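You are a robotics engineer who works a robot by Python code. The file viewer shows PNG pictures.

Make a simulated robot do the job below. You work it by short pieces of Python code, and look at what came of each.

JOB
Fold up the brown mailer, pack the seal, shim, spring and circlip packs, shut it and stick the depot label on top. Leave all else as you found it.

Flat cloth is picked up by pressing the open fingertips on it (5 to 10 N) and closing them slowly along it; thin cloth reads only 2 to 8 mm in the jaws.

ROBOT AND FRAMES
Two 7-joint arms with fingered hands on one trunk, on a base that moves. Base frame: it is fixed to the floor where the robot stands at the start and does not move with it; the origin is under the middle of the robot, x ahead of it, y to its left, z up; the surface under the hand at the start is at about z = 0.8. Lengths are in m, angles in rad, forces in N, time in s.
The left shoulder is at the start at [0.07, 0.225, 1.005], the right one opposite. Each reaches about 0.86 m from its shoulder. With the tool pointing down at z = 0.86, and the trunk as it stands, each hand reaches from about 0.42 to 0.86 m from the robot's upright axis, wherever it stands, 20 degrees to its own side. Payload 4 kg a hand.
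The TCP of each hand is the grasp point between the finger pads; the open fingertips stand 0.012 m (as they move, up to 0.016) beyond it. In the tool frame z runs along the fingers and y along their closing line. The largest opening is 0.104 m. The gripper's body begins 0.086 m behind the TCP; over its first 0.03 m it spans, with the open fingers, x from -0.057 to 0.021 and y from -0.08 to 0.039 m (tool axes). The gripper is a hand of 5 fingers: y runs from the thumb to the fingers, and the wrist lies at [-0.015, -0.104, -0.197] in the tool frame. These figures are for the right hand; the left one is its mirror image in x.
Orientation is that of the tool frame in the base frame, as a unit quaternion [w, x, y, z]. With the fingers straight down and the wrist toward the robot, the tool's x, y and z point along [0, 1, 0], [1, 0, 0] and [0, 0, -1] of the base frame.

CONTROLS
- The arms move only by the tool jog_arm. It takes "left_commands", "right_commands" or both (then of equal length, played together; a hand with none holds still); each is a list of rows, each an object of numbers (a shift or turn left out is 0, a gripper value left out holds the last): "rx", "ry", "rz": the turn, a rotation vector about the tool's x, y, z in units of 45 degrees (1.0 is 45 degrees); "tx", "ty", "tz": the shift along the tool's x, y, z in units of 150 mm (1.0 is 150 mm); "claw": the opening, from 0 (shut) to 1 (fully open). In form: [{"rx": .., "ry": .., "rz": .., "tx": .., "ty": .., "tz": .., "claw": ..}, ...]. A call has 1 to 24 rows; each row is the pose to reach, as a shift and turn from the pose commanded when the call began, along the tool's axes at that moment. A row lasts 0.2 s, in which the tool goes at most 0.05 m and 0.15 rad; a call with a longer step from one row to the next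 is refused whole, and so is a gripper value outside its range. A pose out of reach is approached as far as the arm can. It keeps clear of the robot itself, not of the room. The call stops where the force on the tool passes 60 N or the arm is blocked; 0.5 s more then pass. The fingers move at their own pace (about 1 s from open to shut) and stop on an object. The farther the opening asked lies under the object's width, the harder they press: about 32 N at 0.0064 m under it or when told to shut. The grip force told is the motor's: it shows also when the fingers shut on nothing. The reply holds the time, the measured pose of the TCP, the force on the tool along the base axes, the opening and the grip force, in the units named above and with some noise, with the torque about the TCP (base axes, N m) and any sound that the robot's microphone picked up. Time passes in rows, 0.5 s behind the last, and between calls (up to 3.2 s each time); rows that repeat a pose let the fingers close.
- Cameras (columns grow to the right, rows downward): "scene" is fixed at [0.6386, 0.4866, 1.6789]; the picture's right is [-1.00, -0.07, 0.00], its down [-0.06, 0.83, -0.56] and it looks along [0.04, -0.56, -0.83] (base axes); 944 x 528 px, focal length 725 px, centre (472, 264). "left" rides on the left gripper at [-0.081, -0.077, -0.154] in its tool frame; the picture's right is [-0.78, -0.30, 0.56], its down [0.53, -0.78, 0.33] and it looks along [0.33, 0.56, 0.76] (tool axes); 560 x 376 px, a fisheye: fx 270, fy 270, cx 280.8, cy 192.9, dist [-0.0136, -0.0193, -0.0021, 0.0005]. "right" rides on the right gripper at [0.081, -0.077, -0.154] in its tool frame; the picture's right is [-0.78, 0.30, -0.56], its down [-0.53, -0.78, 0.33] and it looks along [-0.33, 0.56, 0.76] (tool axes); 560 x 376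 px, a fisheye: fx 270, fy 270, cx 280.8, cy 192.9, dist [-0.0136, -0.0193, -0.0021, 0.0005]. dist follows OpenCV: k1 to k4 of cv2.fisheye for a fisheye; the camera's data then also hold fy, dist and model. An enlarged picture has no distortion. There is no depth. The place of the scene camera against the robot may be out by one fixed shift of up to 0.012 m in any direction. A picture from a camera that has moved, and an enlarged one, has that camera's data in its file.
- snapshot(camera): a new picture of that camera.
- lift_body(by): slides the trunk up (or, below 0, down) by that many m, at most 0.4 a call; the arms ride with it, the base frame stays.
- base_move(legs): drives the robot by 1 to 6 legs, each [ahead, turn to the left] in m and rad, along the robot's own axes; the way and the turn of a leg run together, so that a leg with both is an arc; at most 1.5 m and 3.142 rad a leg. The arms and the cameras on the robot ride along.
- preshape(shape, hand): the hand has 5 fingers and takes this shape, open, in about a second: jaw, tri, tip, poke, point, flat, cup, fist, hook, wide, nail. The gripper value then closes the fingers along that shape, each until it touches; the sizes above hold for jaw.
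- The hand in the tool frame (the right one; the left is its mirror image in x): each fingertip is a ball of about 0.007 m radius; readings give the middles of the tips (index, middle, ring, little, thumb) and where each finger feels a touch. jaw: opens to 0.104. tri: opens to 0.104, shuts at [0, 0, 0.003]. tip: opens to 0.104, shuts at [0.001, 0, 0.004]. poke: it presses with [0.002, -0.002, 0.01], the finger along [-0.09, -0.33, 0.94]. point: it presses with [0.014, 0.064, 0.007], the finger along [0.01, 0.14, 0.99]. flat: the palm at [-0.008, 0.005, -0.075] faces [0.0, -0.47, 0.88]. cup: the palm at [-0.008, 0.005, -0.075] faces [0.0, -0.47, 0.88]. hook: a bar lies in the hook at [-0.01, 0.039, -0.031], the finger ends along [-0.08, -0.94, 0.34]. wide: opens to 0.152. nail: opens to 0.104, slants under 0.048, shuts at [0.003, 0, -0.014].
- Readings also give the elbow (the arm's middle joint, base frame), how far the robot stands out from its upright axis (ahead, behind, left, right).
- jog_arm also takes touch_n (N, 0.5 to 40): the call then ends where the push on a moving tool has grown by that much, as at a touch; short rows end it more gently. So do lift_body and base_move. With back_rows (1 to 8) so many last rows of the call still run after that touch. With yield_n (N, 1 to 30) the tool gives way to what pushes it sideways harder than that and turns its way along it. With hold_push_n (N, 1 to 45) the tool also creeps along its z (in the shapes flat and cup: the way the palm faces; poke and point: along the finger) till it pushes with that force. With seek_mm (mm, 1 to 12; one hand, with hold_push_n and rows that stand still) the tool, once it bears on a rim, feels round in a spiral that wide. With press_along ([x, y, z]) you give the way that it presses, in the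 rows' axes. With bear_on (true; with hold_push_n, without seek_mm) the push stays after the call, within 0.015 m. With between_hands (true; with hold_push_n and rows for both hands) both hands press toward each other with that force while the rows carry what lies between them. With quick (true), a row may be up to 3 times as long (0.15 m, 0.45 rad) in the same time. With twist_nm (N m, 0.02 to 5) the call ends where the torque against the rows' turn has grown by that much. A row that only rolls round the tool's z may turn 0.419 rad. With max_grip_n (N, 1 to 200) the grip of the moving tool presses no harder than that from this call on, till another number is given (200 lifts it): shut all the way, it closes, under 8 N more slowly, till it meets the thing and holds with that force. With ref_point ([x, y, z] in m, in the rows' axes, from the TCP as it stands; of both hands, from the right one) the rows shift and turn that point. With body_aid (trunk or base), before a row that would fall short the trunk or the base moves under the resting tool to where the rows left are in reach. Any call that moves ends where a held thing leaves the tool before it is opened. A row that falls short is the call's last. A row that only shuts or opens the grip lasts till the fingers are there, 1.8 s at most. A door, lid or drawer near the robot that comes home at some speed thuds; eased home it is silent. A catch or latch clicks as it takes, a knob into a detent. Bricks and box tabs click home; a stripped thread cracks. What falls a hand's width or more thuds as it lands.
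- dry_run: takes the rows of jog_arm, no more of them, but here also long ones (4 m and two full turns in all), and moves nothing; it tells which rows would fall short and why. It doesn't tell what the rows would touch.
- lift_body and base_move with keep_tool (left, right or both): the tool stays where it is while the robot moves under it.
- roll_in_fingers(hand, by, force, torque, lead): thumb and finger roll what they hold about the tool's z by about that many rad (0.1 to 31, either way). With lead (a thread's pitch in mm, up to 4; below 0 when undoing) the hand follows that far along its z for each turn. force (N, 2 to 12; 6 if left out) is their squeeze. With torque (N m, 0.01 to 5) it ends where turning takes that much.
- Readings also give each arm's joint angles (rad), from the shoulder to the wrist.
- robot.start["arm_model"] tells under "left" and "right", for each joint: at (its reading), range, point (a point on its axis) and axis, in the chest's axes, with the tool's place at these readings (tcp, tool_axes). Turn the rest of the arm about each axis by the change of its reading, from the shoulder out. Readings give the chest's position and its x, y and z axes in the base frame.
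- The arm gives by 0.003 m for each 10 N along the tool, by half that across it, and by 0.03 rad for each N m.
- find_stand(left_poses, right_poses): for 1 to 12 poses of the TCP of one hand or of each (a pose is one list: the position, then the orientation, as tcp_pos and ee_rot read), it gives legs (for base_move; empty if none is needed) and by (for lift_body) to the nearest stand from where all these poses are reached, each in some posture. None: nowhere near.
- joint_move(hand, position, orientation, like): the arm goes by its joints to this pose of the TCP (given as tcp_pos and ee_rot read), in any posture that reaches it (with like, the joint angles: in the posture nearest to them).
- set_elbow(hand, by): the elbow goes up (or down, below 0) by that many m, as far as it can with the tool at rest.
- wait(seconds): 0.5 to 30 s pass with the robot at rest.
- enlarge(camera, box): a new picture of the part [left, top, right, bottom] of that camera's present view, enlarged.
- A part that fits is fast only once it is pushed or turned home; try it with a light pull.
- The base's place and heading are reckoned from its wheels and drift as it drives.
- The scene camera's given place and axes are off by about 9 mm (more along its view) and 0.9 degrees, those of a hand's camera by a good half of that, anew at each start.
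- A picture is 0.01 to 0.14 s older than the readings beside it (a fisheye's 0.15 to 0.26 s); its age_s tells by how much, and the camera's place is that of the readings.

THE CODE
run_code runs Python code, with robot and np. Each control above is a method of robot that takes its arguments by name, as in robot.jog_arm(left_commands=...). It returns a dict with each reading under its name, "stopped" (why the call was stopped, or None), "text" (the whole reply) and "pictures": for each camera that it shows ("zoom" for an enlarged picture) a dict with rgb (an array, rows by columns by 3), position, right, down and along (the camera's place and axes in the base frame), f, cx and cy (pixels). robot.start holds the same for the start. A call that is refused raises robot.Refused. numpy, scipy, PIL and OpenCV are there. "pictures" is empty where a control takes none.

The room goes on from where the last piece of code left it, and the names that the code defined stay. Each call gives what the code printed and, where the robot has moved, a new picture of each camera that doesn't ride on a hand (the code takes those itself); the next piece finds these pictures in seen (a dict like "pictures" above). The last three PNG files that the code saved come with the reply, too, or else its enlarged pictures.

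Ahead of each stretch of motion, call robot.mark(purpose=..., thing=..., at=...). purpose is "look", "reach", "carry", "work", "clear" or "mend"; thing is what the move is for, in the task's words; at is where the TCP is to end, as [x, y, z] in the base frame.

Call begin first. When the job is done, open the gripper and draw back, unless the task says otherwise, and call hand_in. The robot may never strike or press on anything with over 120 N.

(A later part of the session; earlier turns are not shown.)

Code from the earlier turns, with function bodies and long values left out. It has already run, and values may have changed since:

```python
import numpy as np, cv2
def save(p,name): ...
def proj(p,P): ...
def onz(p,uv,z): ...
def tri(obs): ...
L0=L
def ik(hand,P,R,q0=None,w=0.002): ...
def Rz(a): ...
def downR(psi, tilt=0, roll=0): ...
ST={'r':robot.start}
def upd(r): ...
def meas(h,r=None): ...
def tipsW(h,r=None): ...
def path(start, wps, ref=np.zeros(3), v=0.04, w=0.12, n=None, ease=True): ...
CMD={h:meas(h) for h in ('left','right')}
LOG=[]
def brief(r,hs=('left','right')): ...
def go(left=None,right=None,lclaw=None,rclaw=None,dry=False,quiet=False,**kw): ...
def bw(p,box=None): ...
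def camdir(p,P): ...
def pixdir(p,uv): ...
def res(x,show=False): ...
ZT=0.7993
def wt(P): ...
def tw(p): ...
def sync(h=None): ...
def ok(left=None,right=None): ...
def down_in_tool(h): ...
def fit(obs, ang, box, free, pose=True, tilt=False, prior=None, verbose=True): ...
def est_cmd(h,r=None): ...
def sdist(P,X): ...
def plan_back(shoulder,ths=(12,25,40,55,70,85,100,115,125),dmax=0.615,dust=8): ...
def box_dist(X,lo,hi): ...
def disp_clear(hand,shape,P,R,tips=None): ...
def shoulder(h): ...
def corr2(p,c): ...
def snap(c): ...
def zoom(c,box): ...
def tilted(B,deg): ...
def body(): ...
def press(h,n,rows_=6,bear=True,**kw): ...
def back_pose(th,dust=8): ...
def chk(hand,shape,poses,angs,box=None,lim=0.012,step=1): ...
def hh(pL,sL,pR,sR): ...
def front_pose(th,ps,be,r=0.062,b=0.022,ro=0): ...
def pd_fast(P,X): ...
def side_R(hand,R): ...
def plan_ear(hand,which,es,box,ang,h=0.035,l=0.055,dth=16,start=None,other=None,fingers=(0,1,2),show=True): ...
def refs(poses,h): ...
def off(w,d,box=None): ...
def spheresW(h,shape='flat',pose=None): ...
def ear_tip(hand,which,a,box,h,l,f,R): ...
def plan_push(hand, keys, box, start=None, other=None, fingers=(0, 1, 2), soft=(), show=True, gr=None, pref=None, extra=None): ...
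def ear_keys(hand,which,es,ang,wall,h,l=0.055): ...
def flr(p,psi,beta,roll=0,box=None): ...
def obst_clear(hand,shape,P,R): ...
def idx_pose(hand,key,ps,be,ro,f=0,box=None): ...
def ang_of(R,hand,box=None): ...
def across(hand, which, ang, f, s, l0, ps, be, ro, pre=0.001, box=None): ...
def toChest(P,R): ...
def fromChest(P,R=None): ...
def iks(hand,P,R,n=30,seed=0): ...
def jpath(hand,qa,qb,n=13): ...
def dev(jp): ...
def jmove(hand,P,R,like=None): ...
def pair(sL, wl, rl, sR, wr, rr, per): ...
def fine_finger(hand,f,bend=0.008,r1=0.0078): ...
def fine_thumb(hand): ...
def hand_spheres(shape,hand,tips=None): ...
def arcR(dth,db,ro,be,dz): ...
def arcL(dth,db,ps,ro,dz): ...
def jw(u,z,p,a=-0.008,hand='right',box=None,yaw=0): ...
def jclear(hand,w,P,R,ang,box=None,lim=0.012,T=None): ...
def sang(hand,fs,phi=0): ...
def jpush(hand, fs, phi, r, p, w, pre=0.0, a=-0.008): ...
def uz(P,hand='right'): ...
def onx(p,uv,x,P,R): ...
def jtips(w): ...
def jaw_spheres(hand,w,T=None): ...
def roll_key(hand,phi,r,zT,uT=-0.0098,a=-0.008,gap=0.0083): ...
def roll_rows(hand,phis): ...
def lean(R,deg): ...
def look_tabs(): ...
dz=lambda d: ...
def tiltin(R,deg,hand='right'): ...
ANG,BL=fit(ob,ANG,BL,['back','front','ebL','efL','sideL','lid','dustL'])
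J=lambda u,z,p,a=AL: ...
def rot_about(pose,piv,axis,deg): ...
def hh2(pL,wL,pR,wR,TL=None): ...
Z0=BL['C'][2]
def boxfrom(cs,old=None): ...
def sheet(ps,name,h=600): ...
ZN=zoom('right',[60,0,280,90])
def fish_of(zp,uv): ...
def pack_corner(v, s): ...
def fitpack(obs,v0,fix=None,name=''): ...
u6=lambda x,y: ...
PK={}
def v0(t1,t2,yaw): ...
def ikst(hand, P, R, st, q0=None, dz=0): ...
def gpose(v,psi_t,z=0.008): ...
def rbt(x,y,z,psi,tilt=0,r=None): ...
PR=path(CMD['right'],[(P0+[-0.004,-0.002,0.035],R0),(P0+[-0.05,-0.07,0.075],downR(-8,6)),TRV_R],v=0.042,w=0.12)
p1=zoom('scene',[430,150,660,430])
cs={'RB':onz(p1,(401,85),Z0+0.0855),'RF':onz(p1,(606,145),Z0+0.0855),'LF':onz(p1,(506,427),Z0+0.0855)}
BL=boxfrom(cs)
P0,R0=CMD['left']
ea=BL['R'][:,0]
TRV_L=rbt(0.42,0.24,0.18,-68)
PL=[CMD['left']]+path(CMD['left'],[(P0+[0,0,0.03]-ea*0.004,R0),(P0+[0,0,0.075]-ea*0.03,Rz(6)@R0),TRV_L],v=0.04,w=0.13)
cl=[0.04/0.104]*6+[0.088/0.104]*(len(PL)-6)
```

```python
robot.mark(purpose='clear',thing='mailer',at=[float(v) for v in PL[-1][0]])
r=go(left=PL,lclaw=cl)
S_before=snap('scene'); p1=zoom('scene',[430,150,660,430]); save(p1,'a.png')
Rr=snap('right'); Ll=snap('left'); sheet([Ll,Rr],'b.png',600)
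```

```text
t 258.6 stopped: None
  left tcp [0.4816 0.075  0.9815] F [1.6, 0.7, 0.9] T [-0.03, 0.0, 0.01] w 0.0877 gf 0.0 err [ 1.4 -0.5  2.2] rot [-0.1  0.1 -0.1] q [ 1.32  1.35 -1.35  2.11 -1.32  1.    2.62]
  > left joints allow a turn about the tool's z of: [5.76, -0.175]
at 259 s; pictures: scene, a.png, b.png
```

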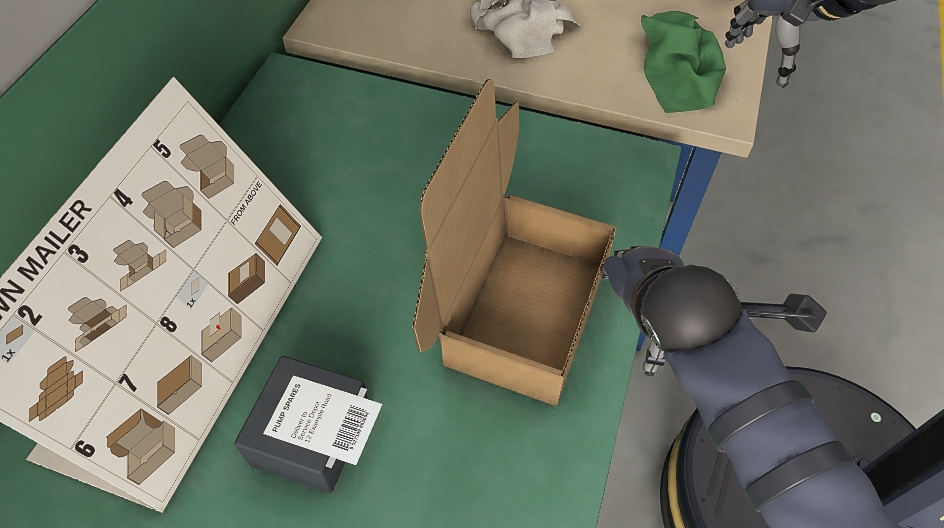

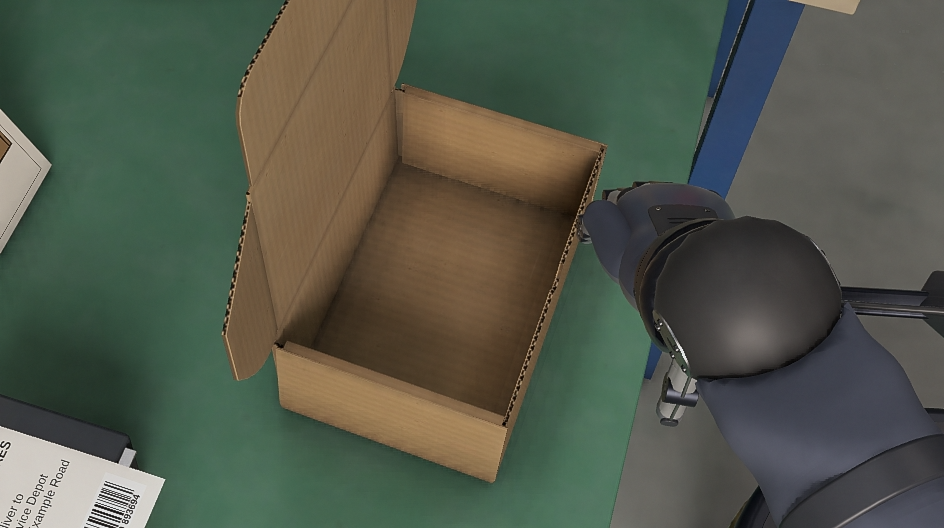

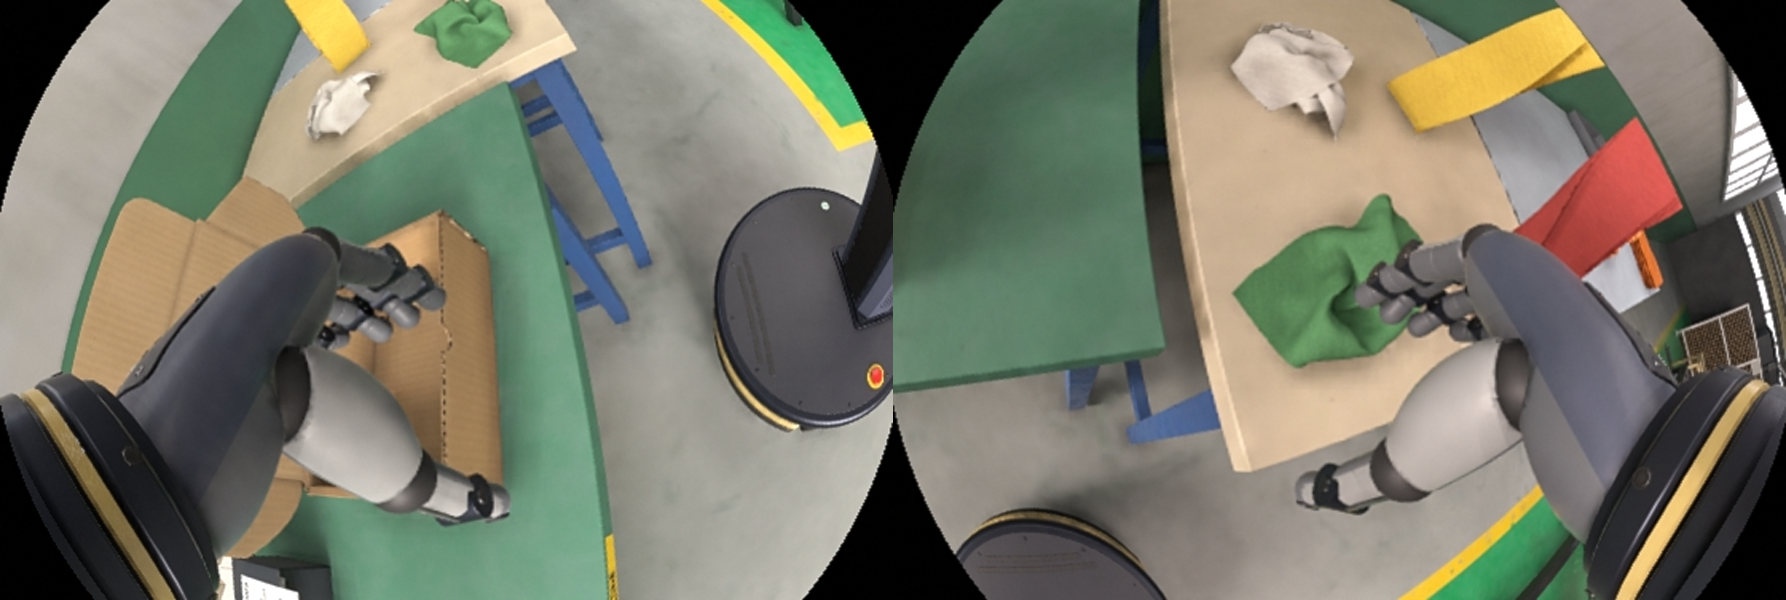

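```python
cs={'RB':onz(p1,(401,85),Z0+0.0855),'RF':onz(p1,(606,145),Z0+0.0855),'LF':onz(p1,(506,427),Z0+0.0855),'LB':onz(p1,(275,347),Z0+0.0855)}
BL=boxfrom(cs)
def stand(r=None):
    X,Y,h=(r or ST['r'])['robot x, y, heading']; t=wt([X,Y,ZT]); return np.array([t[0],t[1],np.degrees(h)+14.05])
s0=stand(); S2=np.array([-0.21,1.04,52]); d=S2[:2]-s0[:2]; ch=np.degrees(np.arctan2(d[1],d[0])); h1=2*ch-S2[2]; th=np.radians(S2[2]-h1); arc=np.linalg.norm(d)*(th/2)/np.sin(th/2)
legs=[[0,float(np.radians(h1-s0[2]))],[float(arc),float(th)]]; print(s0,legs)
robot.mark(purpose='reach',thing='seal and shim packs',at=[float(v) for v in tw([0.24,1.19,0.17])])
r=upd(robot.base_move(legs=legs)); LOG.append(r); sync(); brief(r); print(stand())
Rr=snap('right'); Ll=snap('left'); sheet([Ll,Rr],'b.png',640)
```

```text
box [ 0.5969 -0.0372] -17.62 table [0.1505 0.3802 0.    ] {'RB': array([  77.5, -117.9]), 'RF': array([ -78.1, -119.4]), 'LF': array([-77.9, 118.4]), 'LB': array([ 78.6, 119. ])}
[-0.4352  0.2718 -6.6911] [[0, 1.780495530172371], [0.8199438695088781, -0.756143079040523]]
t 267.9 stopped: None
  left tcp [0.5701 1.1601 0.9814] F [0.0, -0.7, -0.1] T [-0.03, -0.01, 0.0] w 0.0877 gf 0.0 err [0. 0. 0.] rot [0. 0. 0.] q [ 1.32  1.35 -1.35  2.11 -1.32  1.    2.62]
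  right tcp [0.8587 0.7587 0.9699] F [0.8, 0.2, 0.9] T [-0.03, 0.02, 0.02] w 0.0859 gf 0.1 err [0. 0. 0.] rot [0. 0. 0.] q [ 1.84  1.02 -2.    2.48  0.96 -1.69  2.08]
[-0.2326  1.0523 52.3236]
at 268 s; pictures: scene, b.png
```

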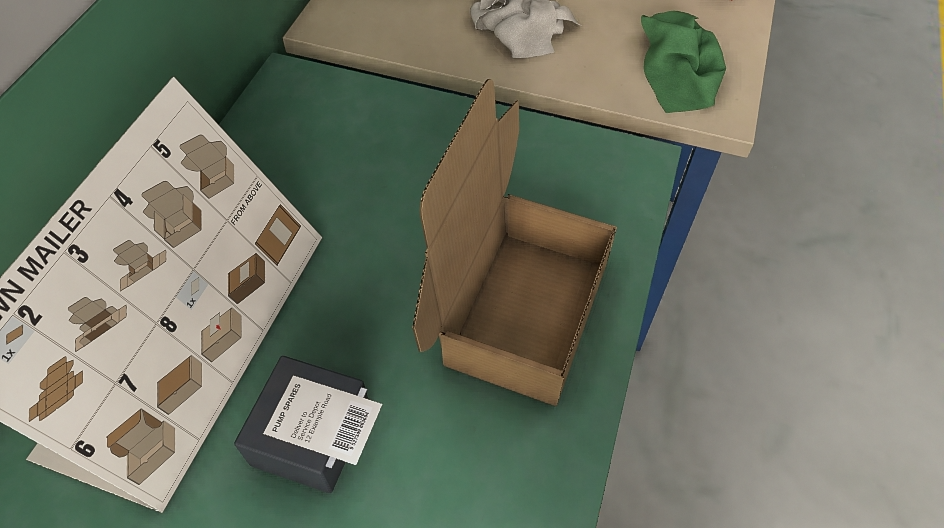

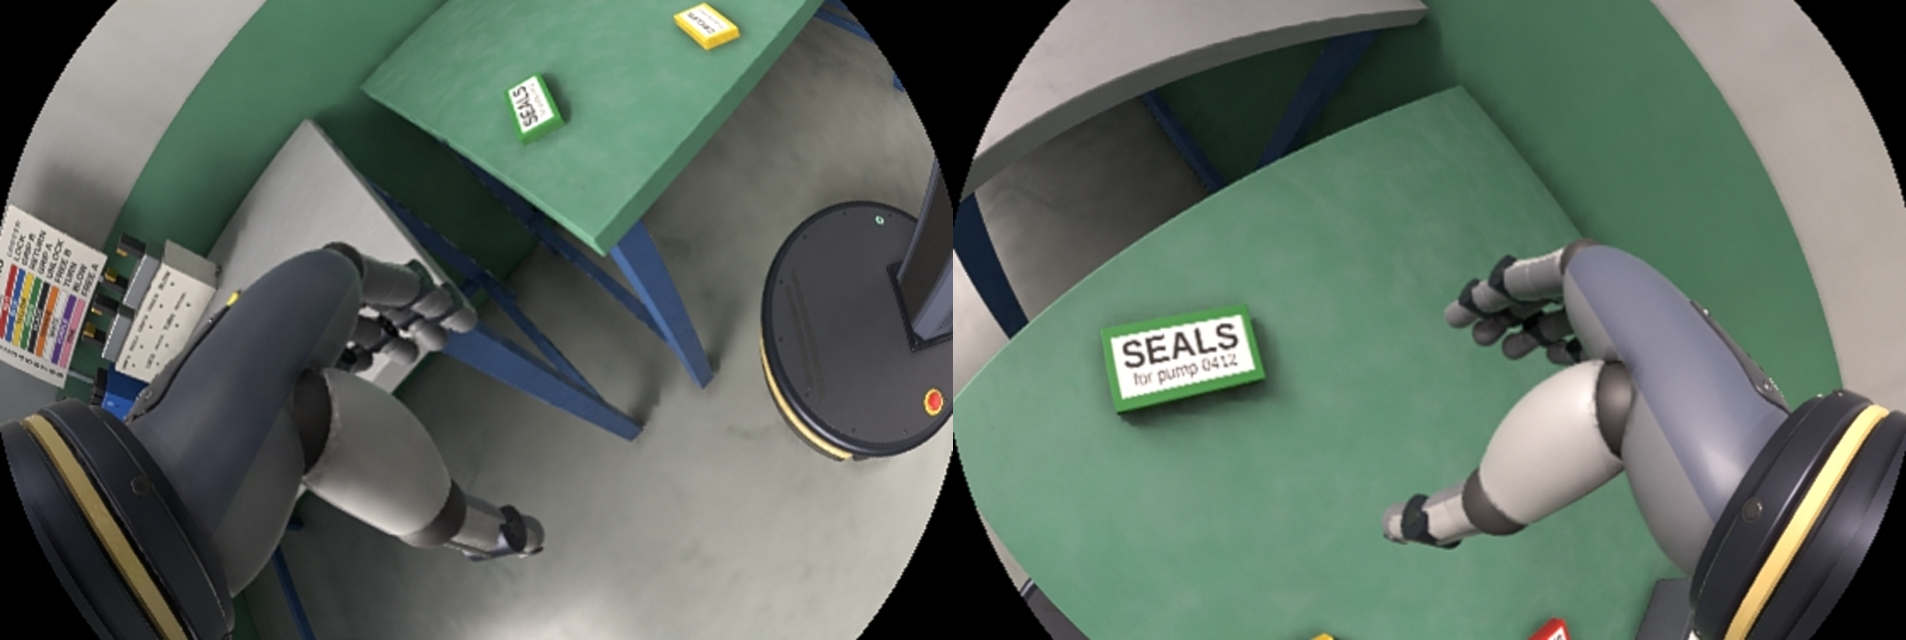

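```python
G1=zoom('right',[75,160,195,265]); G2=zoom('left',[285,30,345,95]); Y2=zoom('left',[385,0,445,45])
sheet([G1,G2,Y2],'a.png',560)
print(proj(Ll,np.r_[PK['blue'][:2],ZT]),proj(Rr,np.r_[PK['blue'][:2],ZT]))
B2=zoom('left',[230,0,330,40]); save(B2,'b.png')
```

```text
[[290.7709 -18.7316]] [[389.9968 183.2684]]
at 268 s; pictures: a.png, b.png
```

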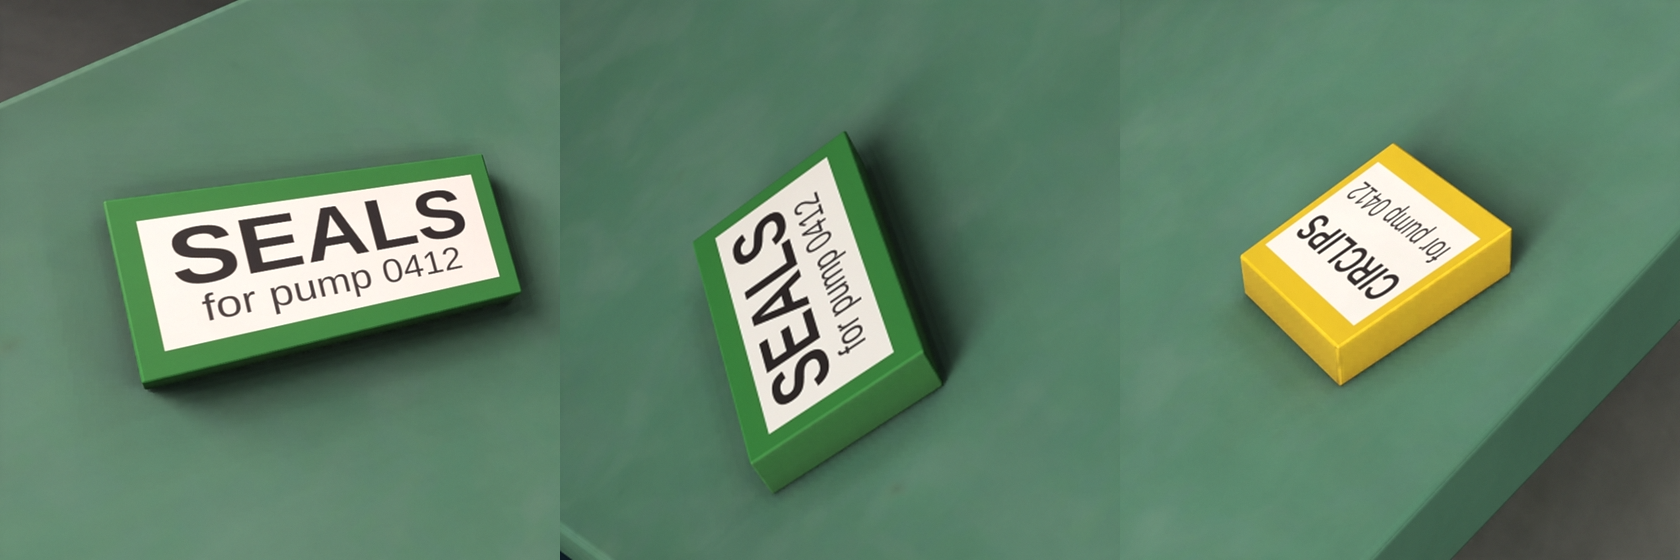

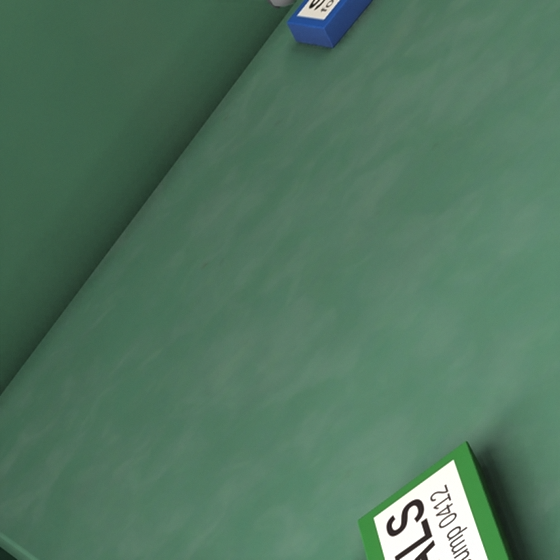

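```python
PK0=dict(PK)
og1=[(G1,(-1,1,1),(104,202)),(G1,(1,1,1),(483,154)),(G1,(1,-1,1),(521,291)),(G1,(-1,-1,1),(142,383)),(G1,(-1,-1,0),(146,390))]
og2=[(G2,(1,-1,1),(846-560,131)),(G2,(1,1,1),(694-560,242)),(G2,(-1,1,1),(751-560,463)),(G2,(-1,-1,1),(923-560,350)),(G2,(-1,-1,0),(942-560,385)),(G2,(-1,1,0),(774-560,493))]
a1=fitpack(og2,PK['green'],name='green L'); a2=fitpack(og1,PK['green'],fix=a1[3:],name='green R'); a3=fitpack(og1+og2,PK['green'],name='both')
oy=[(Y2,(1,-1,1),(1393-1120,143)),(Y2,(1,1,1),(1241-1120,258)),(Y2,(-1,1,1),(1338-1120,347)),(Y2,(-1,-1,1),(1511-1120,229)),(Y2,(-1,-1,0),(1510-1120,273)),(Y2,(-1,1,0),(1340-1120,386)),(Y2,(1,1,0),(1245-1120,293))]
ay=fitpack(oy,PK['yellow'],name='yellow L')
B2=zoom('left',[220,0,360,30]); save(B2,'a.png')
for nm,uv in (('front-left corner',(600/1.702,238/1.702)),('back-left',(363/1.702,90/1.702))): print(nm,wt(onz(Ll,uv,ZT)))
print('back-left R',wt(onz(Rr,((1463-953)/1.702,86/1.702),ZT)))
```

```text
green L t [0.1865 1.3209] yaw_t -28.3 LWH [0.1084 0.0552 0.0135] res [0.1 0.  0.2 0.2 0.2 0.2]
green R t [0.1864 1.3217] yaw_t -27.9 LWH [0.1086 0.0553 0.0136] res [0.7 1.4 0.8 0.9 0.7]
both t [0.1864 1.3213] yaw_t -28.0 LWH [0.1096 0.0553 0.0139] res [0.6 0.8 0.6 0.5 0.2 0.8 0.7 0.2 0.3 0.6 0.6]
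yellow L t [0.0675 1.1064] yaw_t -26.3 LWH [0.0738 0.0495 0.0133] res [0.3 0.5 0.2 0.1 0.2 0.1 0.2]
front-left corner [-0.0147  1.4112  0.    ]
back-left [0.6956 1.411  0.    ]
back-left R [0.7352 1.4093 0.    ]
at 268 s; pictures: a.png
```

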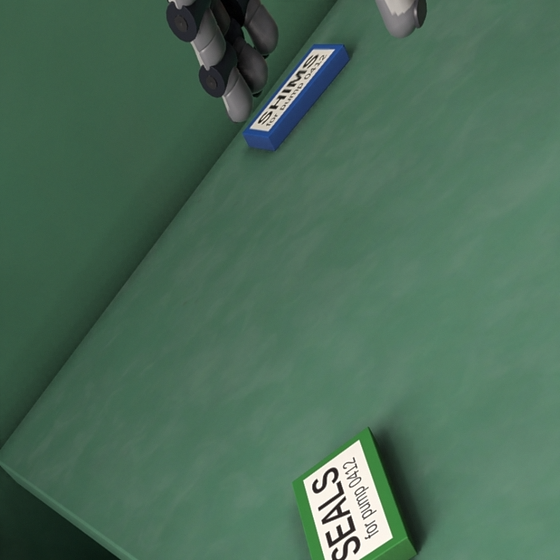

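```python
PK['green']=a3; PK['yellow_s2']=ay
ob=[(B2,(-1,1,1),(243,131)),(B2,(-1,-1,1),(268,134)),(B2,(1,-1,1),(345,44)),(B2,(1,1,1),(314,44)),(B2,(-1,-1,0),(274,150)),(B2,(-1,1,0),(249,147)),(B2,(1,-1,0),(351,58))]
PK['blue']=fitpack(ob,PK['blue'],name='blue L')
st=stand(); print(st)
for hand,n,psi in (('right','blue',-6.9),('left','green',62)):
    for z in (0.008,0.08):
        q,e,m,pts=ikst(hand,*gpose(PK[n],psi,z),st,q0=np.array([0.8,1.2,-1.1,0.9,1,-0.8,1.0]) if hand=='right' else np.array([1.02,-0.2,-1.56,1.24,0.37,-1.55,1.62])); print(hand,z,round(e,4),round(m,2),q.round(2),'elbow',pts[1].round(2),'reach %.3f'%np.linalg.norm(pts[2]-pts[0]))
print(wt(meas('right')[0]),wt(meas('left')[0]))
```

```text
blue L t [0.6434 1.0069] yaw_t -96.8 LWH [0.0892 0.0542 0.0115] res [0.8 1.4 1.  0.9 1.  1.1 0.6]
[-0.2326  1.0523 52.3236]
right 0.008 0.0 0.92 [ 0.65  1.18 -0.82  0.96  0.84 -0.85  0.99] elbow [0.28 0.86 0.3 ] reach 0.587
right 0.08 0.0 1.03 [ 0.77  1.3  -0.89  1.1   0.91 -0.97  0.98] elbow [0.28 0.84 0.33] reach 0.567
left 0.008 0.0 0.2 [ 1.02 -0.2  -1.59  1.32  0.38 -1.61  1.7 ] elbow [-0.14  1.4   0.23] reach 0.531
left 0.08 0.0 0.2 [ 1.33 -0.2  -1.71  1.43  0.73 -1.63  1.85] elbow [-0.11  1.43  0.32] reach 0.509
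[0.2112 1.2159 0.1706] [-0.1662  1.5352  0.1821]
at 268 s; pictures: none, as the robot has not moved
```

```python
Pb,Rb_=gpose(PK['blue'],-6.8,0.075); Pb=Pb-Rb_[:,1]*0.035
PR=path(CMD['right'],[(Pb,Rb_)],v=0.045); print(len(PR))
if ok(right=PR):
    robot.mark(purpose='reach',thing='shim pack',at=[float(v) for v in Pb])
    r=go(right=PR,rclaw=0.080/0.104)
Rr=snap('right'); uv=proj(Rr,np.r_[PK['blue'][:2],ZT])[0]; B3=zoom('right',[uv[0]-75,uv[1]-75,uv[0]+75,uv[1]+75]); sheet([Rr,B3],'a.png',560)
Pg,Rg=gpose(PK['green'],62,0.075); qa=np.array(ST['r']['left_joint angles']); qb,e,m=ik('left',*toChest(Pg,Rg),q0=np.array([1.33,-0.2,-1.71,1.43,0.73,-1.63,1.85])); jp=jpath('left',qa,qb); print(dev(jp))
for (P,R),el in jp: 
    S,N=jaw_spheres('left',0.088); X=wt(S[:,:3]@R.T+P); print(wt(P).round(3),'min z',(X[:,2]-S[:,3]).min().round(3),'max t2',X[:,1].max().round(2),'elbow',wt(el).round(2))
```

```text
13
t 270.9 stopped: None
  right tcp [1.1946 0.4628 0.8742] F [0.3, 0.6, -1.0] T [0.01, 0.02, -0.04] w 0.0796 gf 0.0 err [ 0.1 -0.7 -0.1] rot [ 0.1  0.1 -0.1] q [ 1.64  1.42 -2.07  1.3   1.03 -0.84  1.26]
  > right joints allow a turn about the tool's z of: [1.396, -0.524]
(np.float64(0.22144752687122116), np.float64(0.0))
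[-0.166  1.536  0.182] min z 0.171 max t2 1.58 elbow [-0.57  1.51  0.38]
[-0.086  1.507  0.204] min z 0.18 max t2 1.58 elbow [-0.53  1.53  0.37]
[-0.015  1.485  0.232] min z 0.198 max t2 1.57 elbow [-0.49  1.55  0.35]
[0.048 1.472 0.26 ] min z 0.218 max t2 1.56 elbow [-0.45  1.56  0.34]
[0.104 1.468 0.28 ] min z 0.235 max t2 1.55 elbow [-0.41  1.57  0.34]
[0.154 1.468 0.286] min z 0.241 max t2 1.54 elbow [-0.37  1.57  0.33]
[0.197 1.469 0.277] min z 0.234 max t2 1.54 elbow [-0.33  1.56  0.32]
[0.23  1.465 0.252] min z 0.214 max t2 1.54 elbow [-0.28  1.56  0.32]
[0.252 1.453 0.215] min z 0.183 max t2 1.52 elbow [-0.24  1.54  0.31]
[0.259 1.431 0.172] min z 0.147 max t2 1.5 elbow [-0.21  1.52  0.31]
[0.25 1.4  0.13] min z 0.111 max t2 1.47 elbow [-0.17  1.5   0.31]
[0.225 1.362 0.096] min z 0.082 max t2 1.43 elbow [-0.14  1.47  0.31]
[0.186 1.321 0.075] min z 0.064 max t2 1.39 elbow [-0.11  1.43  0.31]
at 271 s; pictures: scene, a.png
```

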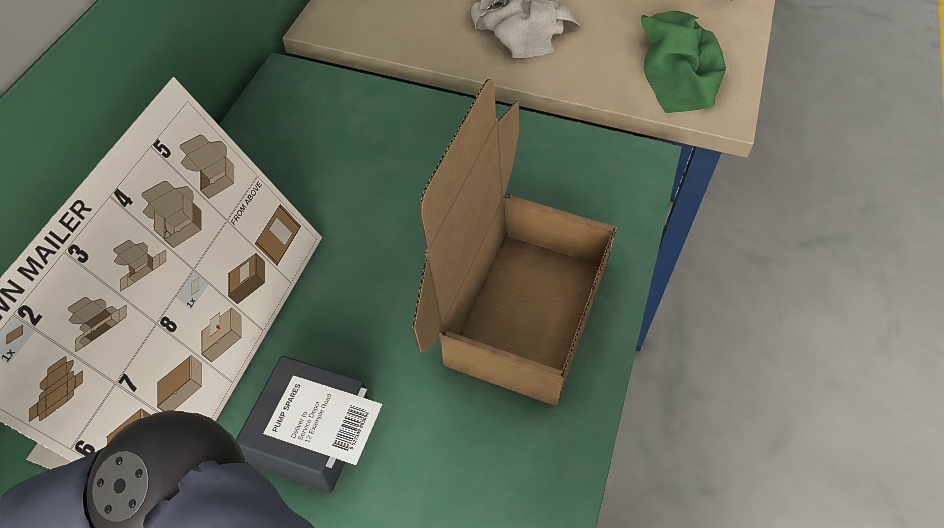

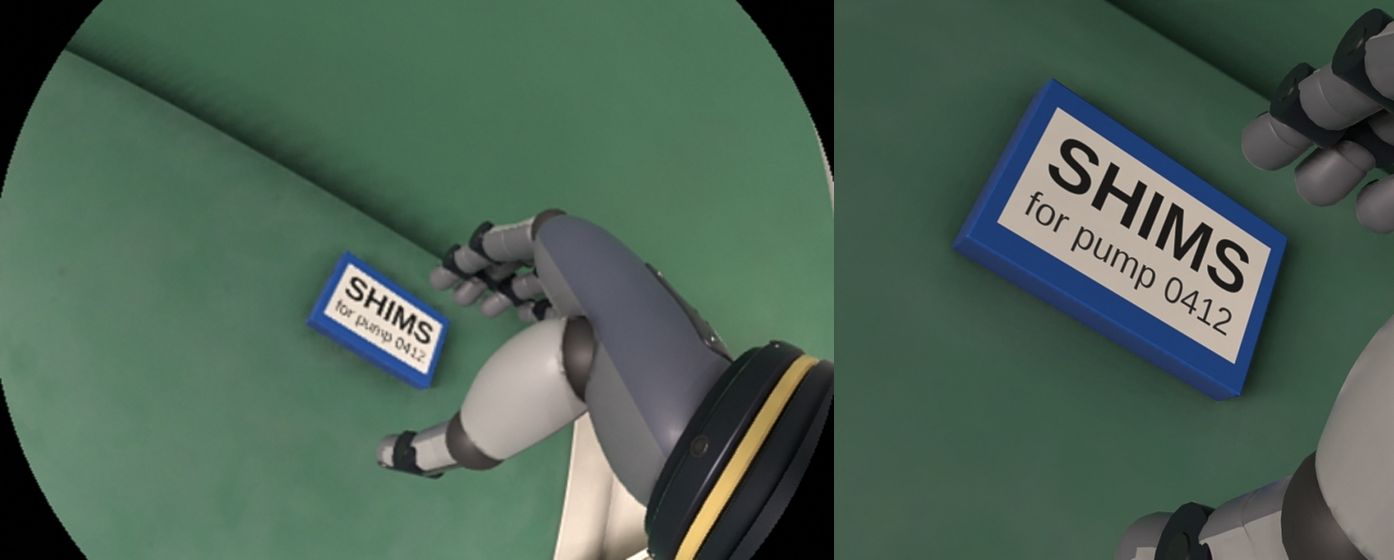

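```python
X0=834
ob3=[(B3,(-1,1,1),(1053-X0,79)),(B3,(1,1,1),(1287-X0,238)),(B3,(1,-1,1),(1242-X0,395)),(B3,(-1,-1,1),(965-X0,234)),(B3,(-1,-1,0),(953-X0,247)),(B3,(1,-1,0),(1220-X0,400)),(B3,(-1,1,0),(1034-X0,101))]
PK['blue']=fitpack(ob3,PK['blue'],name='blue R'); print('back edge',[wt(onz(Rr,np.array(uv)/1.489,ZT)).round(3) for uv in ((200,115),(420,245))])
best=None
for z in (0.075,0.10,0.12):
    Pg,Rg=gpose(PK['green'],62,z); qb,e,m=ik('left',*toChest(Pg,Rg),q0=np.array([1.33,-0.2,-1.71,1.43,0.73,-1.63,1.85])); d_=dev(jpath('left',qa,qb)); print(z,d_,qb.round(2))
    if d_[0]<0.196 and best is None: best=(Pg,Rg,qb)
if best:
    robot.mark(purpose='reach',thing='seal pack',at=[float(v) for v in best[0]])
    try: jmove('left',*best)
    except robot.Refused as e: print('refused',e)
Ll=snap('left'); uv=proj(Ll,np.r_[PK['green'][:2],ZT])[0]; G3=zoom('left',[max(0,uv[0]-75),max(0,uv[1]-75),uv[0]+75,min(376,uv[1]+75)]); sheet([Ll,G3],'a.png',560)
```

```text
blue R t [0.6481 1.0085] yaw_t -96.6 LWH [0.0896 0.0531 0.0122] res [0.7 0.7 0.3 0.8 0.3 0.6 1.1]
back edge [array([0.731, 1.192, 0.   ]), array([0.726, 0.994, 0.   ])]
0.075 (np.float64(0.22144752687122116), np.float64(0.0)) [ 1.3  -0.21 -1.71  1.43  0.7  -1.64  1.86]
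0.1 (np.float64(0.22094848488298685), np.float64(0.0)) [ 1.41 -0.22 -1.73  1.46  0.81 -1.63  1.89]
0.12 (np.float64(0.22034693385637072), np.float64(0.0)) [ 1.49 -0.22 -1.75  1.48  0.89 -1.62  1.92]
at 271 s; pictures: a.png
```

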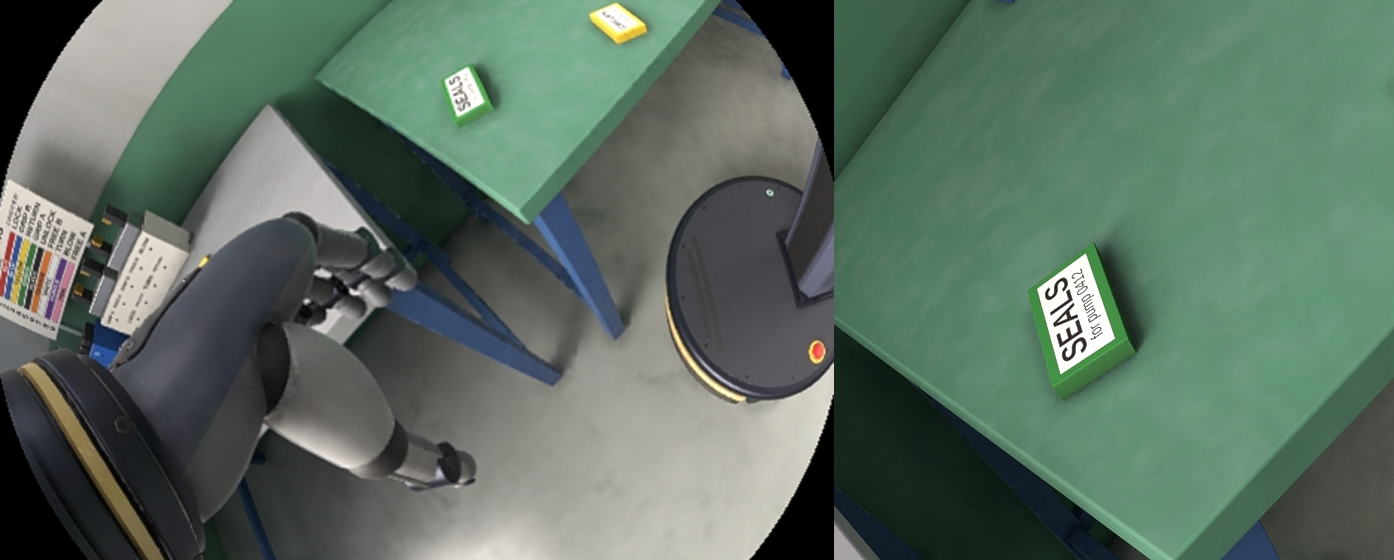

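```python
Pg,Rg=gpose(PK['green'],62,0.075); qb,e,m=ik('left',*toChest(Pg,Rg),q0=np.array([1.33,-0.2,-1.71,1.43,0.73,-1.63,1.85]))
robot.mark(purpose='reach',thing='seal pack',at=[float(v) for v in Pg])
try: jmove('left',Pg,Rg,qb)
except robot.Refused as e: print('refused',e)
Ll=snap('left'); uv=proj(Ll,np.r_[PK['green'][:2],ZT])[0]; G3=zoom('left',[max(0,uv[0]-85),max(0,uv[1]-85),uv[0]+85,min(376,uv[1]+85)]); sheet([Ll,G3],'a.png',560)
```

```text
t 274.9 stopped: None
  left tcp [0.8577 0.8669 0.8735] F [0.1, -0.5, 0.3] T [0.02, 0.0, -0.01] w 0.0877 gf 0.0 err [-2.5 -0.1 -0.8] rot [ 0.3  0.  -0. ] q [ 1.26 -0.21 -1.66  1.43  0.65 -1.67  1.82]
at 275 s; pictures: scene, a.png
```

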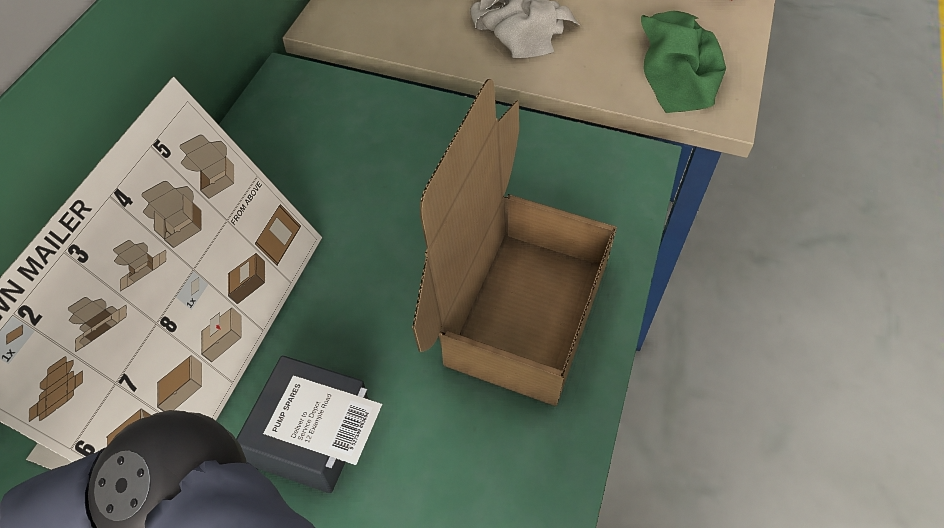

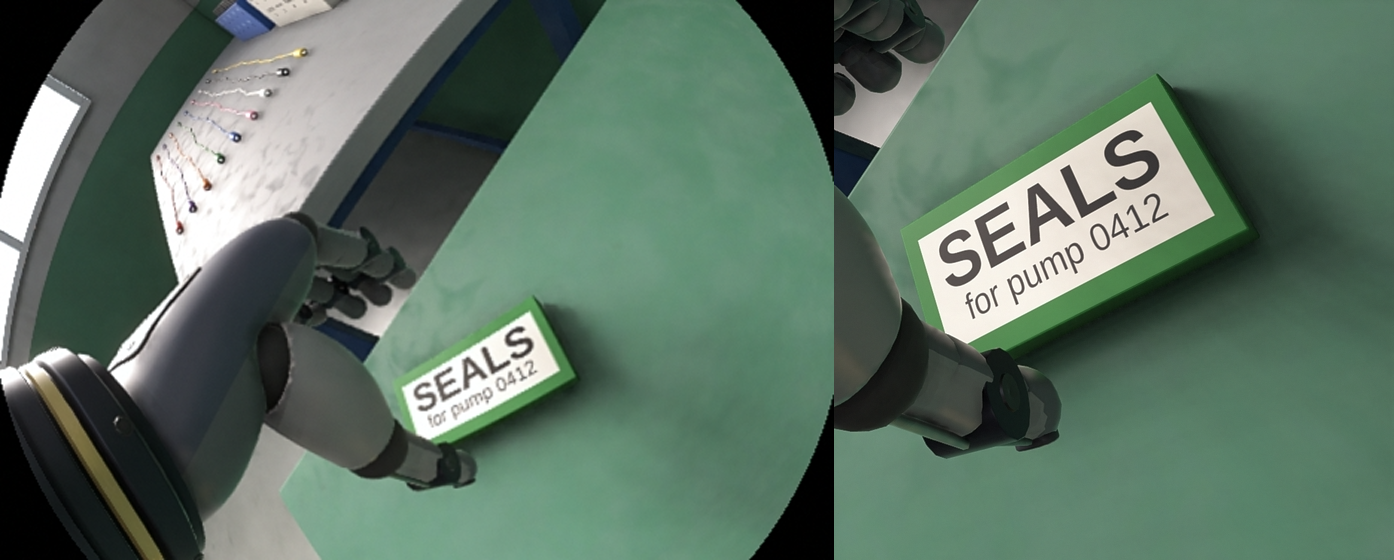

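```python
og3=[(G3,(-1,1,1),(901-X0,230)),(G3,(1,1,1),(1158-X0,73)),(G3,(1,-1,1),(1255-X0,233))]
a4=fitpack(og3,PK['green'],fix=[0.1088,0.0552,0.0136],name='green L close')
print(ST['r']['left_fingertips'],ST['r']['right_fingertips'])
sync('left')
def grasp_pose(hand,v,psi_t,z,dx=0.004):
    R=downR(psi_t-14.05,1.0); s=1 if hand=='right' else -1
    return np.array([v[0],v[1],ZT+z])+R[:,0]*s*dx,R
vg=(a4+PK['green'])/2; PK['green']=vg
GL=grasp_pose('left',vg,vg[2]+14.05+90,0.0145); GR=grasp_pose('right',PK['blue'],PK['blue'][2]+14.05+90,0.0145)
up=np.array([0,0,1.])
PL=path(CMD['left'],[(GL[0]+up*0.025,GL[1]),GL],v=0.014); PR=path(CMD['right'],[(GR[0]+up*0.025,GR[1]),GR],v=0.016)
print(len(PL),len(PR))
if ok(left=PL,right=PR):
    robot.mark(purpose='reach',thing='seal and shim packs',at=[float(v) for v in GL[0]])
    r=go(left=PL,right=PR,lclaw=0.080/0.104,rclaw=0.075/0.104)
    print(wt(tipsW('left'))[:,2],wt(tipsW('right'))[:,2])
sheet([zoom('left',[215,130,385,300]),zoom('right',[175,130,345,300])],'a.png',700)
```

```text
green L close t [0.1844 1.3229] yaw_t -28.1 LWH [0.1089 0.0553 0.0137] res [1.4 0.7 1.4]
[[-0.0063, 0.0506, 0.0037], [0.0105, 0.051, 0.0039], [0.0266, 0.0516, 0.0016], [0.0426, 0.0509, -0.0161], [-0.0001, -0.0521, 0.0025]] [[0.0057, 0.0473, 0.0037], [-0.011, 0.0465, 0.004], [-0.0269, 0.0484, 0.0001], [-0.0435, 0.0482, -0.0153], [0.0, -0.0478, 0.0035]]
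6 7
t 276.9 stopped: None
  left tcp [0.8643 0.8645 0.8141] F [-0.2, 0.3, 0.7] T [0.02, 0.0, 0.01] w 0.0787 gf 0.0 err [ 1.9 -0.8  0.3] rot [-0.4  0.2 -0.1] q [ 1.04 -0.22 -1.61  1.32  0.4  -1.62  1.73]
  right tcp [1.2352 0.4562 0.8141] F [-0.1, 0.5, -0.4] T [-0.03, 0.03, 0.01] w 0.0726 gf 0.1 err [1.6 1.  0.3] rot [-0.1  0.2 -0.3] q [ 1.44  1.21 -2.12  0.95  1.21 -0.6   1.22]
  > left joints allow a turn about the tool's z of: [2.618, -0.175]
  > right joints allow a turn about the tool's z of: [0.873, -0.175]
[0.0111 0.0113 0.0146 0.0296 0.0117] [0.0121 0.011  0.0159 0.03   0.0102]
at 277 s; pictures: scene, a.png
```

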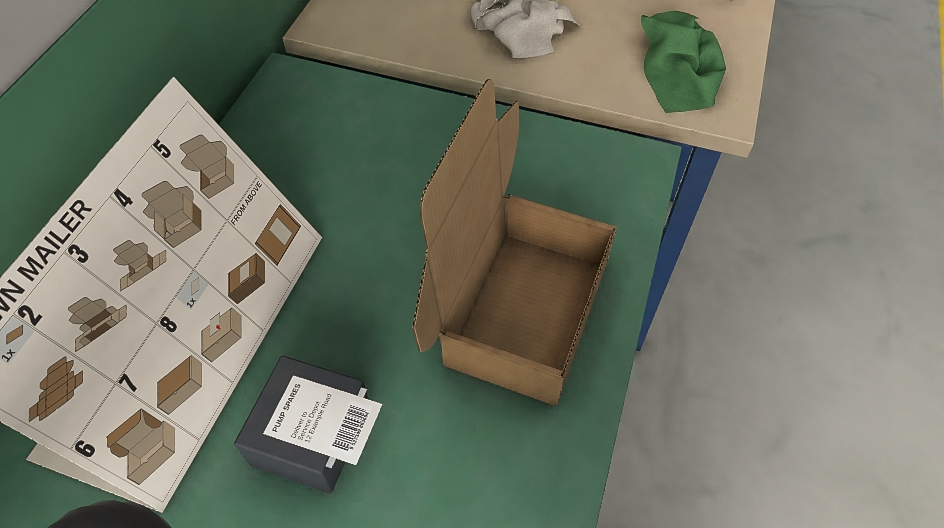

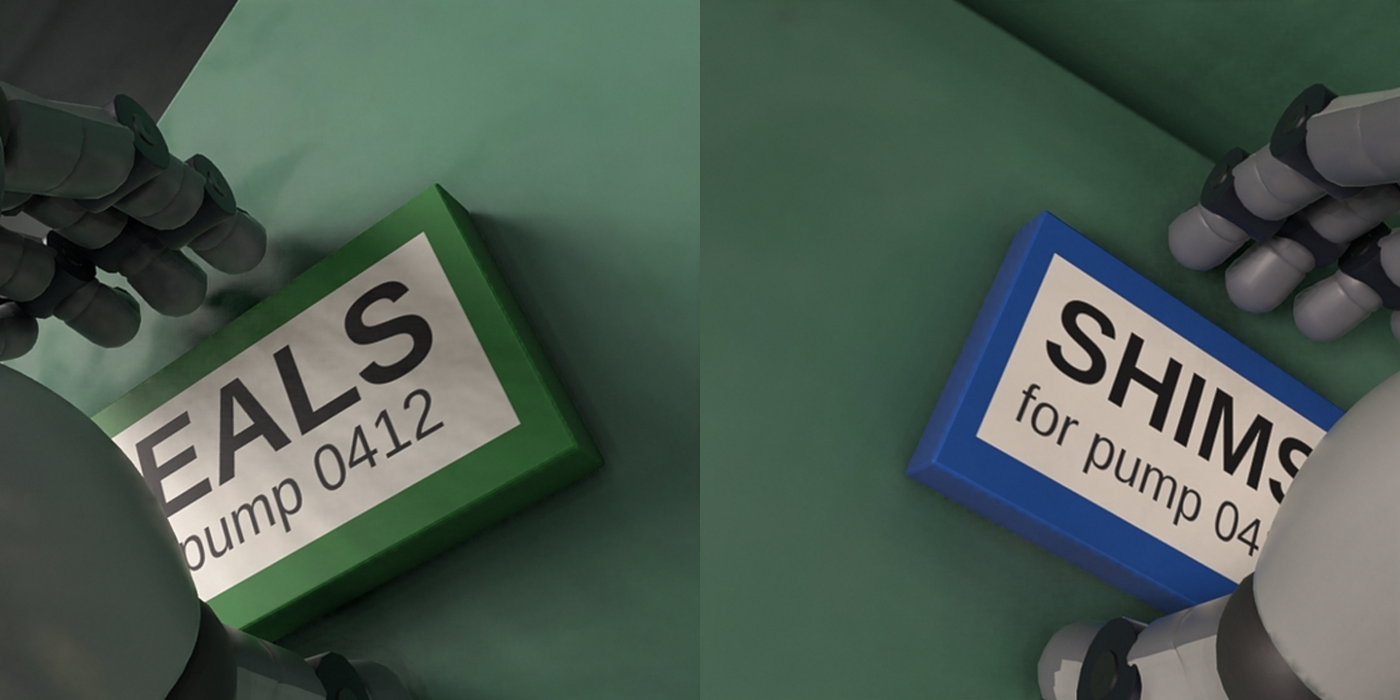

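```python
L0_=CMD['left']; R0_=CMD['right']
PL=[(L0_[0]-up*0.0025,L0_[1])]*6; PR=[(R0_[0]-up*0.0028,R0_[1])]*6
r=go(left=PL,right=PR,lclaw=[0.070/0.104]+[0.035/0.104]*5,rclaw=[0.067/0.104]+[0.035/0.104]*5,max_grip_n=14)
print(wt(tipsW('left'))[:,2],wt(tipsW('right'))[:,2])
sheet([zoom('left',[215,130,385,300]),zoom('right',[175,130,345,300])],'a.png',700)
```

```text
t 278.9 stopped: None
  left tcp [0.8644 0.8649 0.8118] F [1.1, 0.3, 1.5] T [-0.06, 0.03, -0.01] w 0.0487 gf 13.9 err [ 2.  -0.4  0.5] rot [-0.5  0.2 -0.1] q [ 1.04 -0.22 -1.61  1.31  0.4  -1.62  1.73]
  right tcp [1.2345 0.4561 0.8128] F [-0.1, 0.0, 0.8] T [0.02, -0.01, -0.05] w 0.0473 gf 13.8 err [0.9 0.9 1.8] rot [-0.   0.1 -0.3] q [ 1.43  1.21 -2.12  0.95  1.21 -0.59  1.22]
  > left_mean force: [0.05, 0.2, 1.41]
  > left_touch: [[-0.0059, 0.0273, 0.004], [0.0103, 0.0272, 0.0047], [0.0284, 0.0261, -0.0002], -, [-0.0018, -0.0296, 0.0041]]
  > right_mean force: [-0.09, 0.07, 0.3]
  > right_touch: [[0.0055, 0.0268, 0.004], [-0.0113, 0.0265, 0.0041], [-0.0285, 0.0247, 0.0008], -, [0.0006, -0.0297, 0.003]]
  > left joints allow a turn about the tool's z of: [2.618, -0.175]
  > right joints allow a turn about the tool's z of: [0.873, -0.175]
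[0.0086 0.0091 0.0131 0.0245 0.0096] [0.01   0.0102 0.014  0.0256 0.01  ]
at 279 s; pictures: scene, a.png
```

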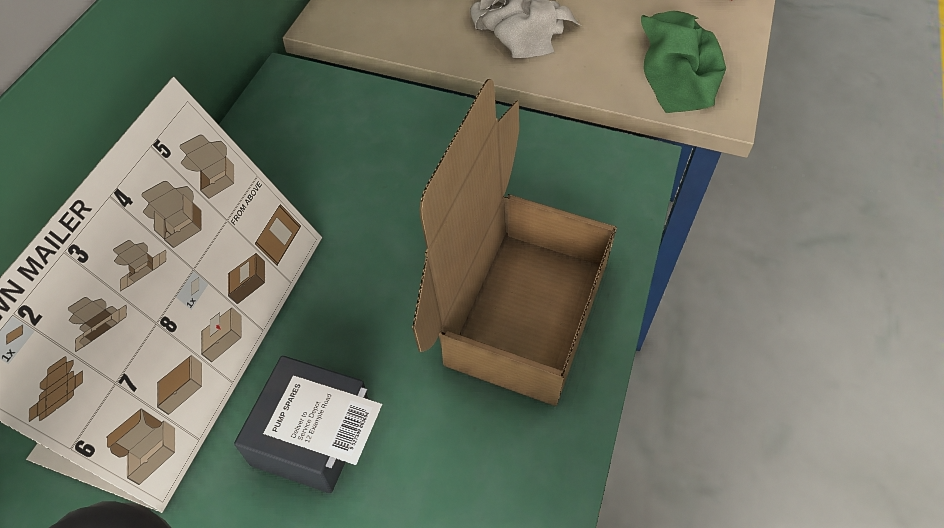

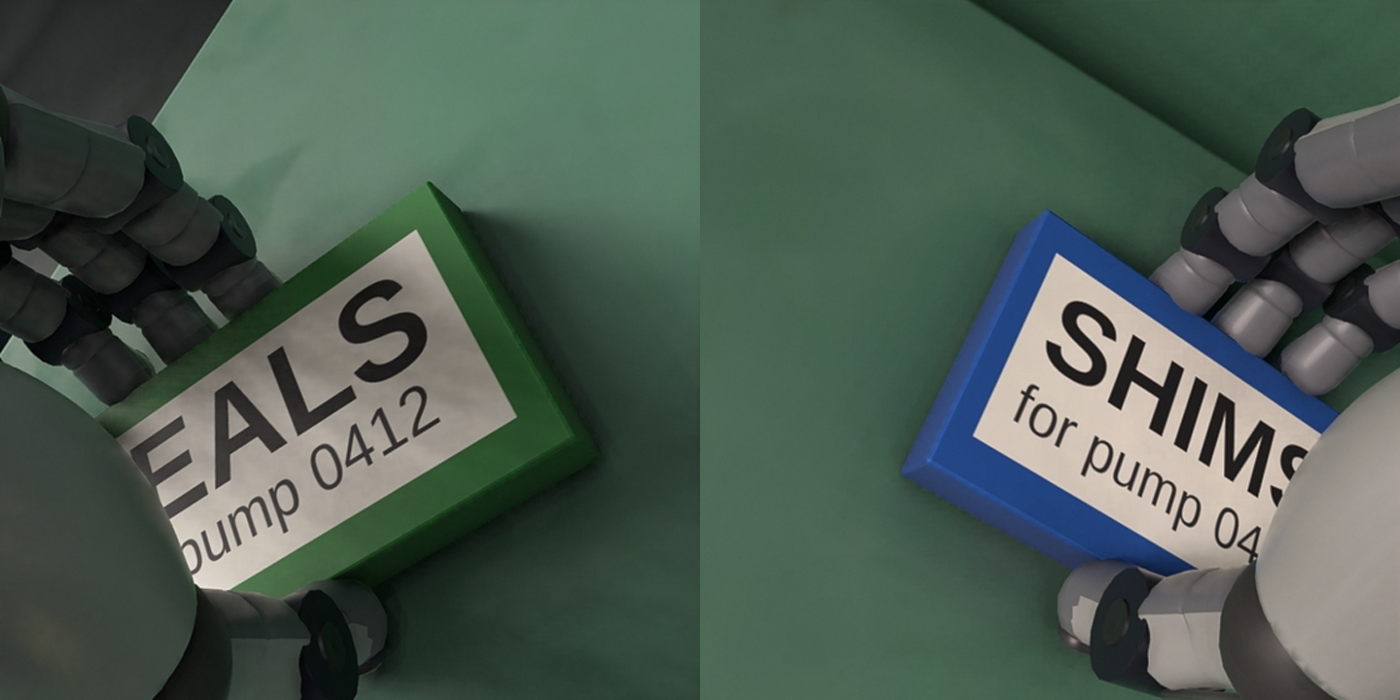

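```python
robot.mark(purpose='carry',thing='seal and shim packs',at=[float(v) for v in CMD['left'][0]+up*0.03])
hs=(0.003,0.010,0.020,0.030)
r=go(left=[(CMD['left'][0]+up*h,CMD['left'][1]) for h in hs],right=[(CMD['right'][0]+up*h,CMD['right'][1]) for h in hs])
HL=zoom('left',[215,130,385,300]); HR=zoom('right',[175,130,345,300]); sheet([HL,HR],'a.png',700)
TRV_L=rbt(0.45,0.15,0.17,-45); TRV_R=rbt(0.45,-0.15,0.17,35)
PL=path(CMD['left'],[(CMD['left'][0]+[-0.03,0.03,0.06],Rz(-8)@CMD['left'][1]),TRV_L],v=0.04); PR=path(CMD['right'],[(CMD['right'][0]+[-0.04,0.02,0.06],Rz(6)@CMD['right'][1]),TRV_R],v=0.042)
print(len(PL),len(PR),ok(left=PL,right=PR))
for i in range(0,len(PR),3): print(i,hh2(PL[min(i,len(PL)-1)],0.055,PR[i],0.055))
```

```text
t 280.1 stopped: None
  left tcp [0.8647 0.8654 0.8412] F [1.1, 0.5, 0.4] T [0.0, 0.01, 0.0] w 0.0481 gf 14.5 err [ 2.3  0.1 -0.1] rot [-0.4  0.2 -0.1] q [ 1.07 -0.22 -1.57  1.36  0.43 -1.68  1.71]
  right tcp [1.2338 0.456  0.8414] F [0.3, 0.9, -0.6] T [0.0, -0.03, -0.05] w 0.0473 gf 14.2 err [0.2 0.8 0.4] rot [-0.1  0.2 -0.3] q [ 1.51  1.26 -2.09  1.02  1.18 -0.67  1.18]
  > left_touch: [[-0.0068, 0.0269, 0.0039], [0.0108, 0.0268, 0.0035], [0.0277, 0.0274, -0.0004], -, [0.0005, -0.028, 0.0031]]
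  > right_touch: [[0.0059, 0.0268, 0.0037], [-0.0106, 0.0262, 0.0041], [-0.028, 0.0244, 0.001], -, [0.0009, -0.0293, 0.0031]]
  > left joints allow a turn about the tool's z of: [2.618, -0.175]
  > right joints allow a turn about the tool's z of: [1.047, -0.349]
12 20 True
0 cam-wrist 301
3 cam-wrist 346
6 cam-cam 386
9 cam-cam 452
12 cam-cam 415
15 cam-cam 316
18 index-index 224
at 280 s; pictures: scene, a.png
```

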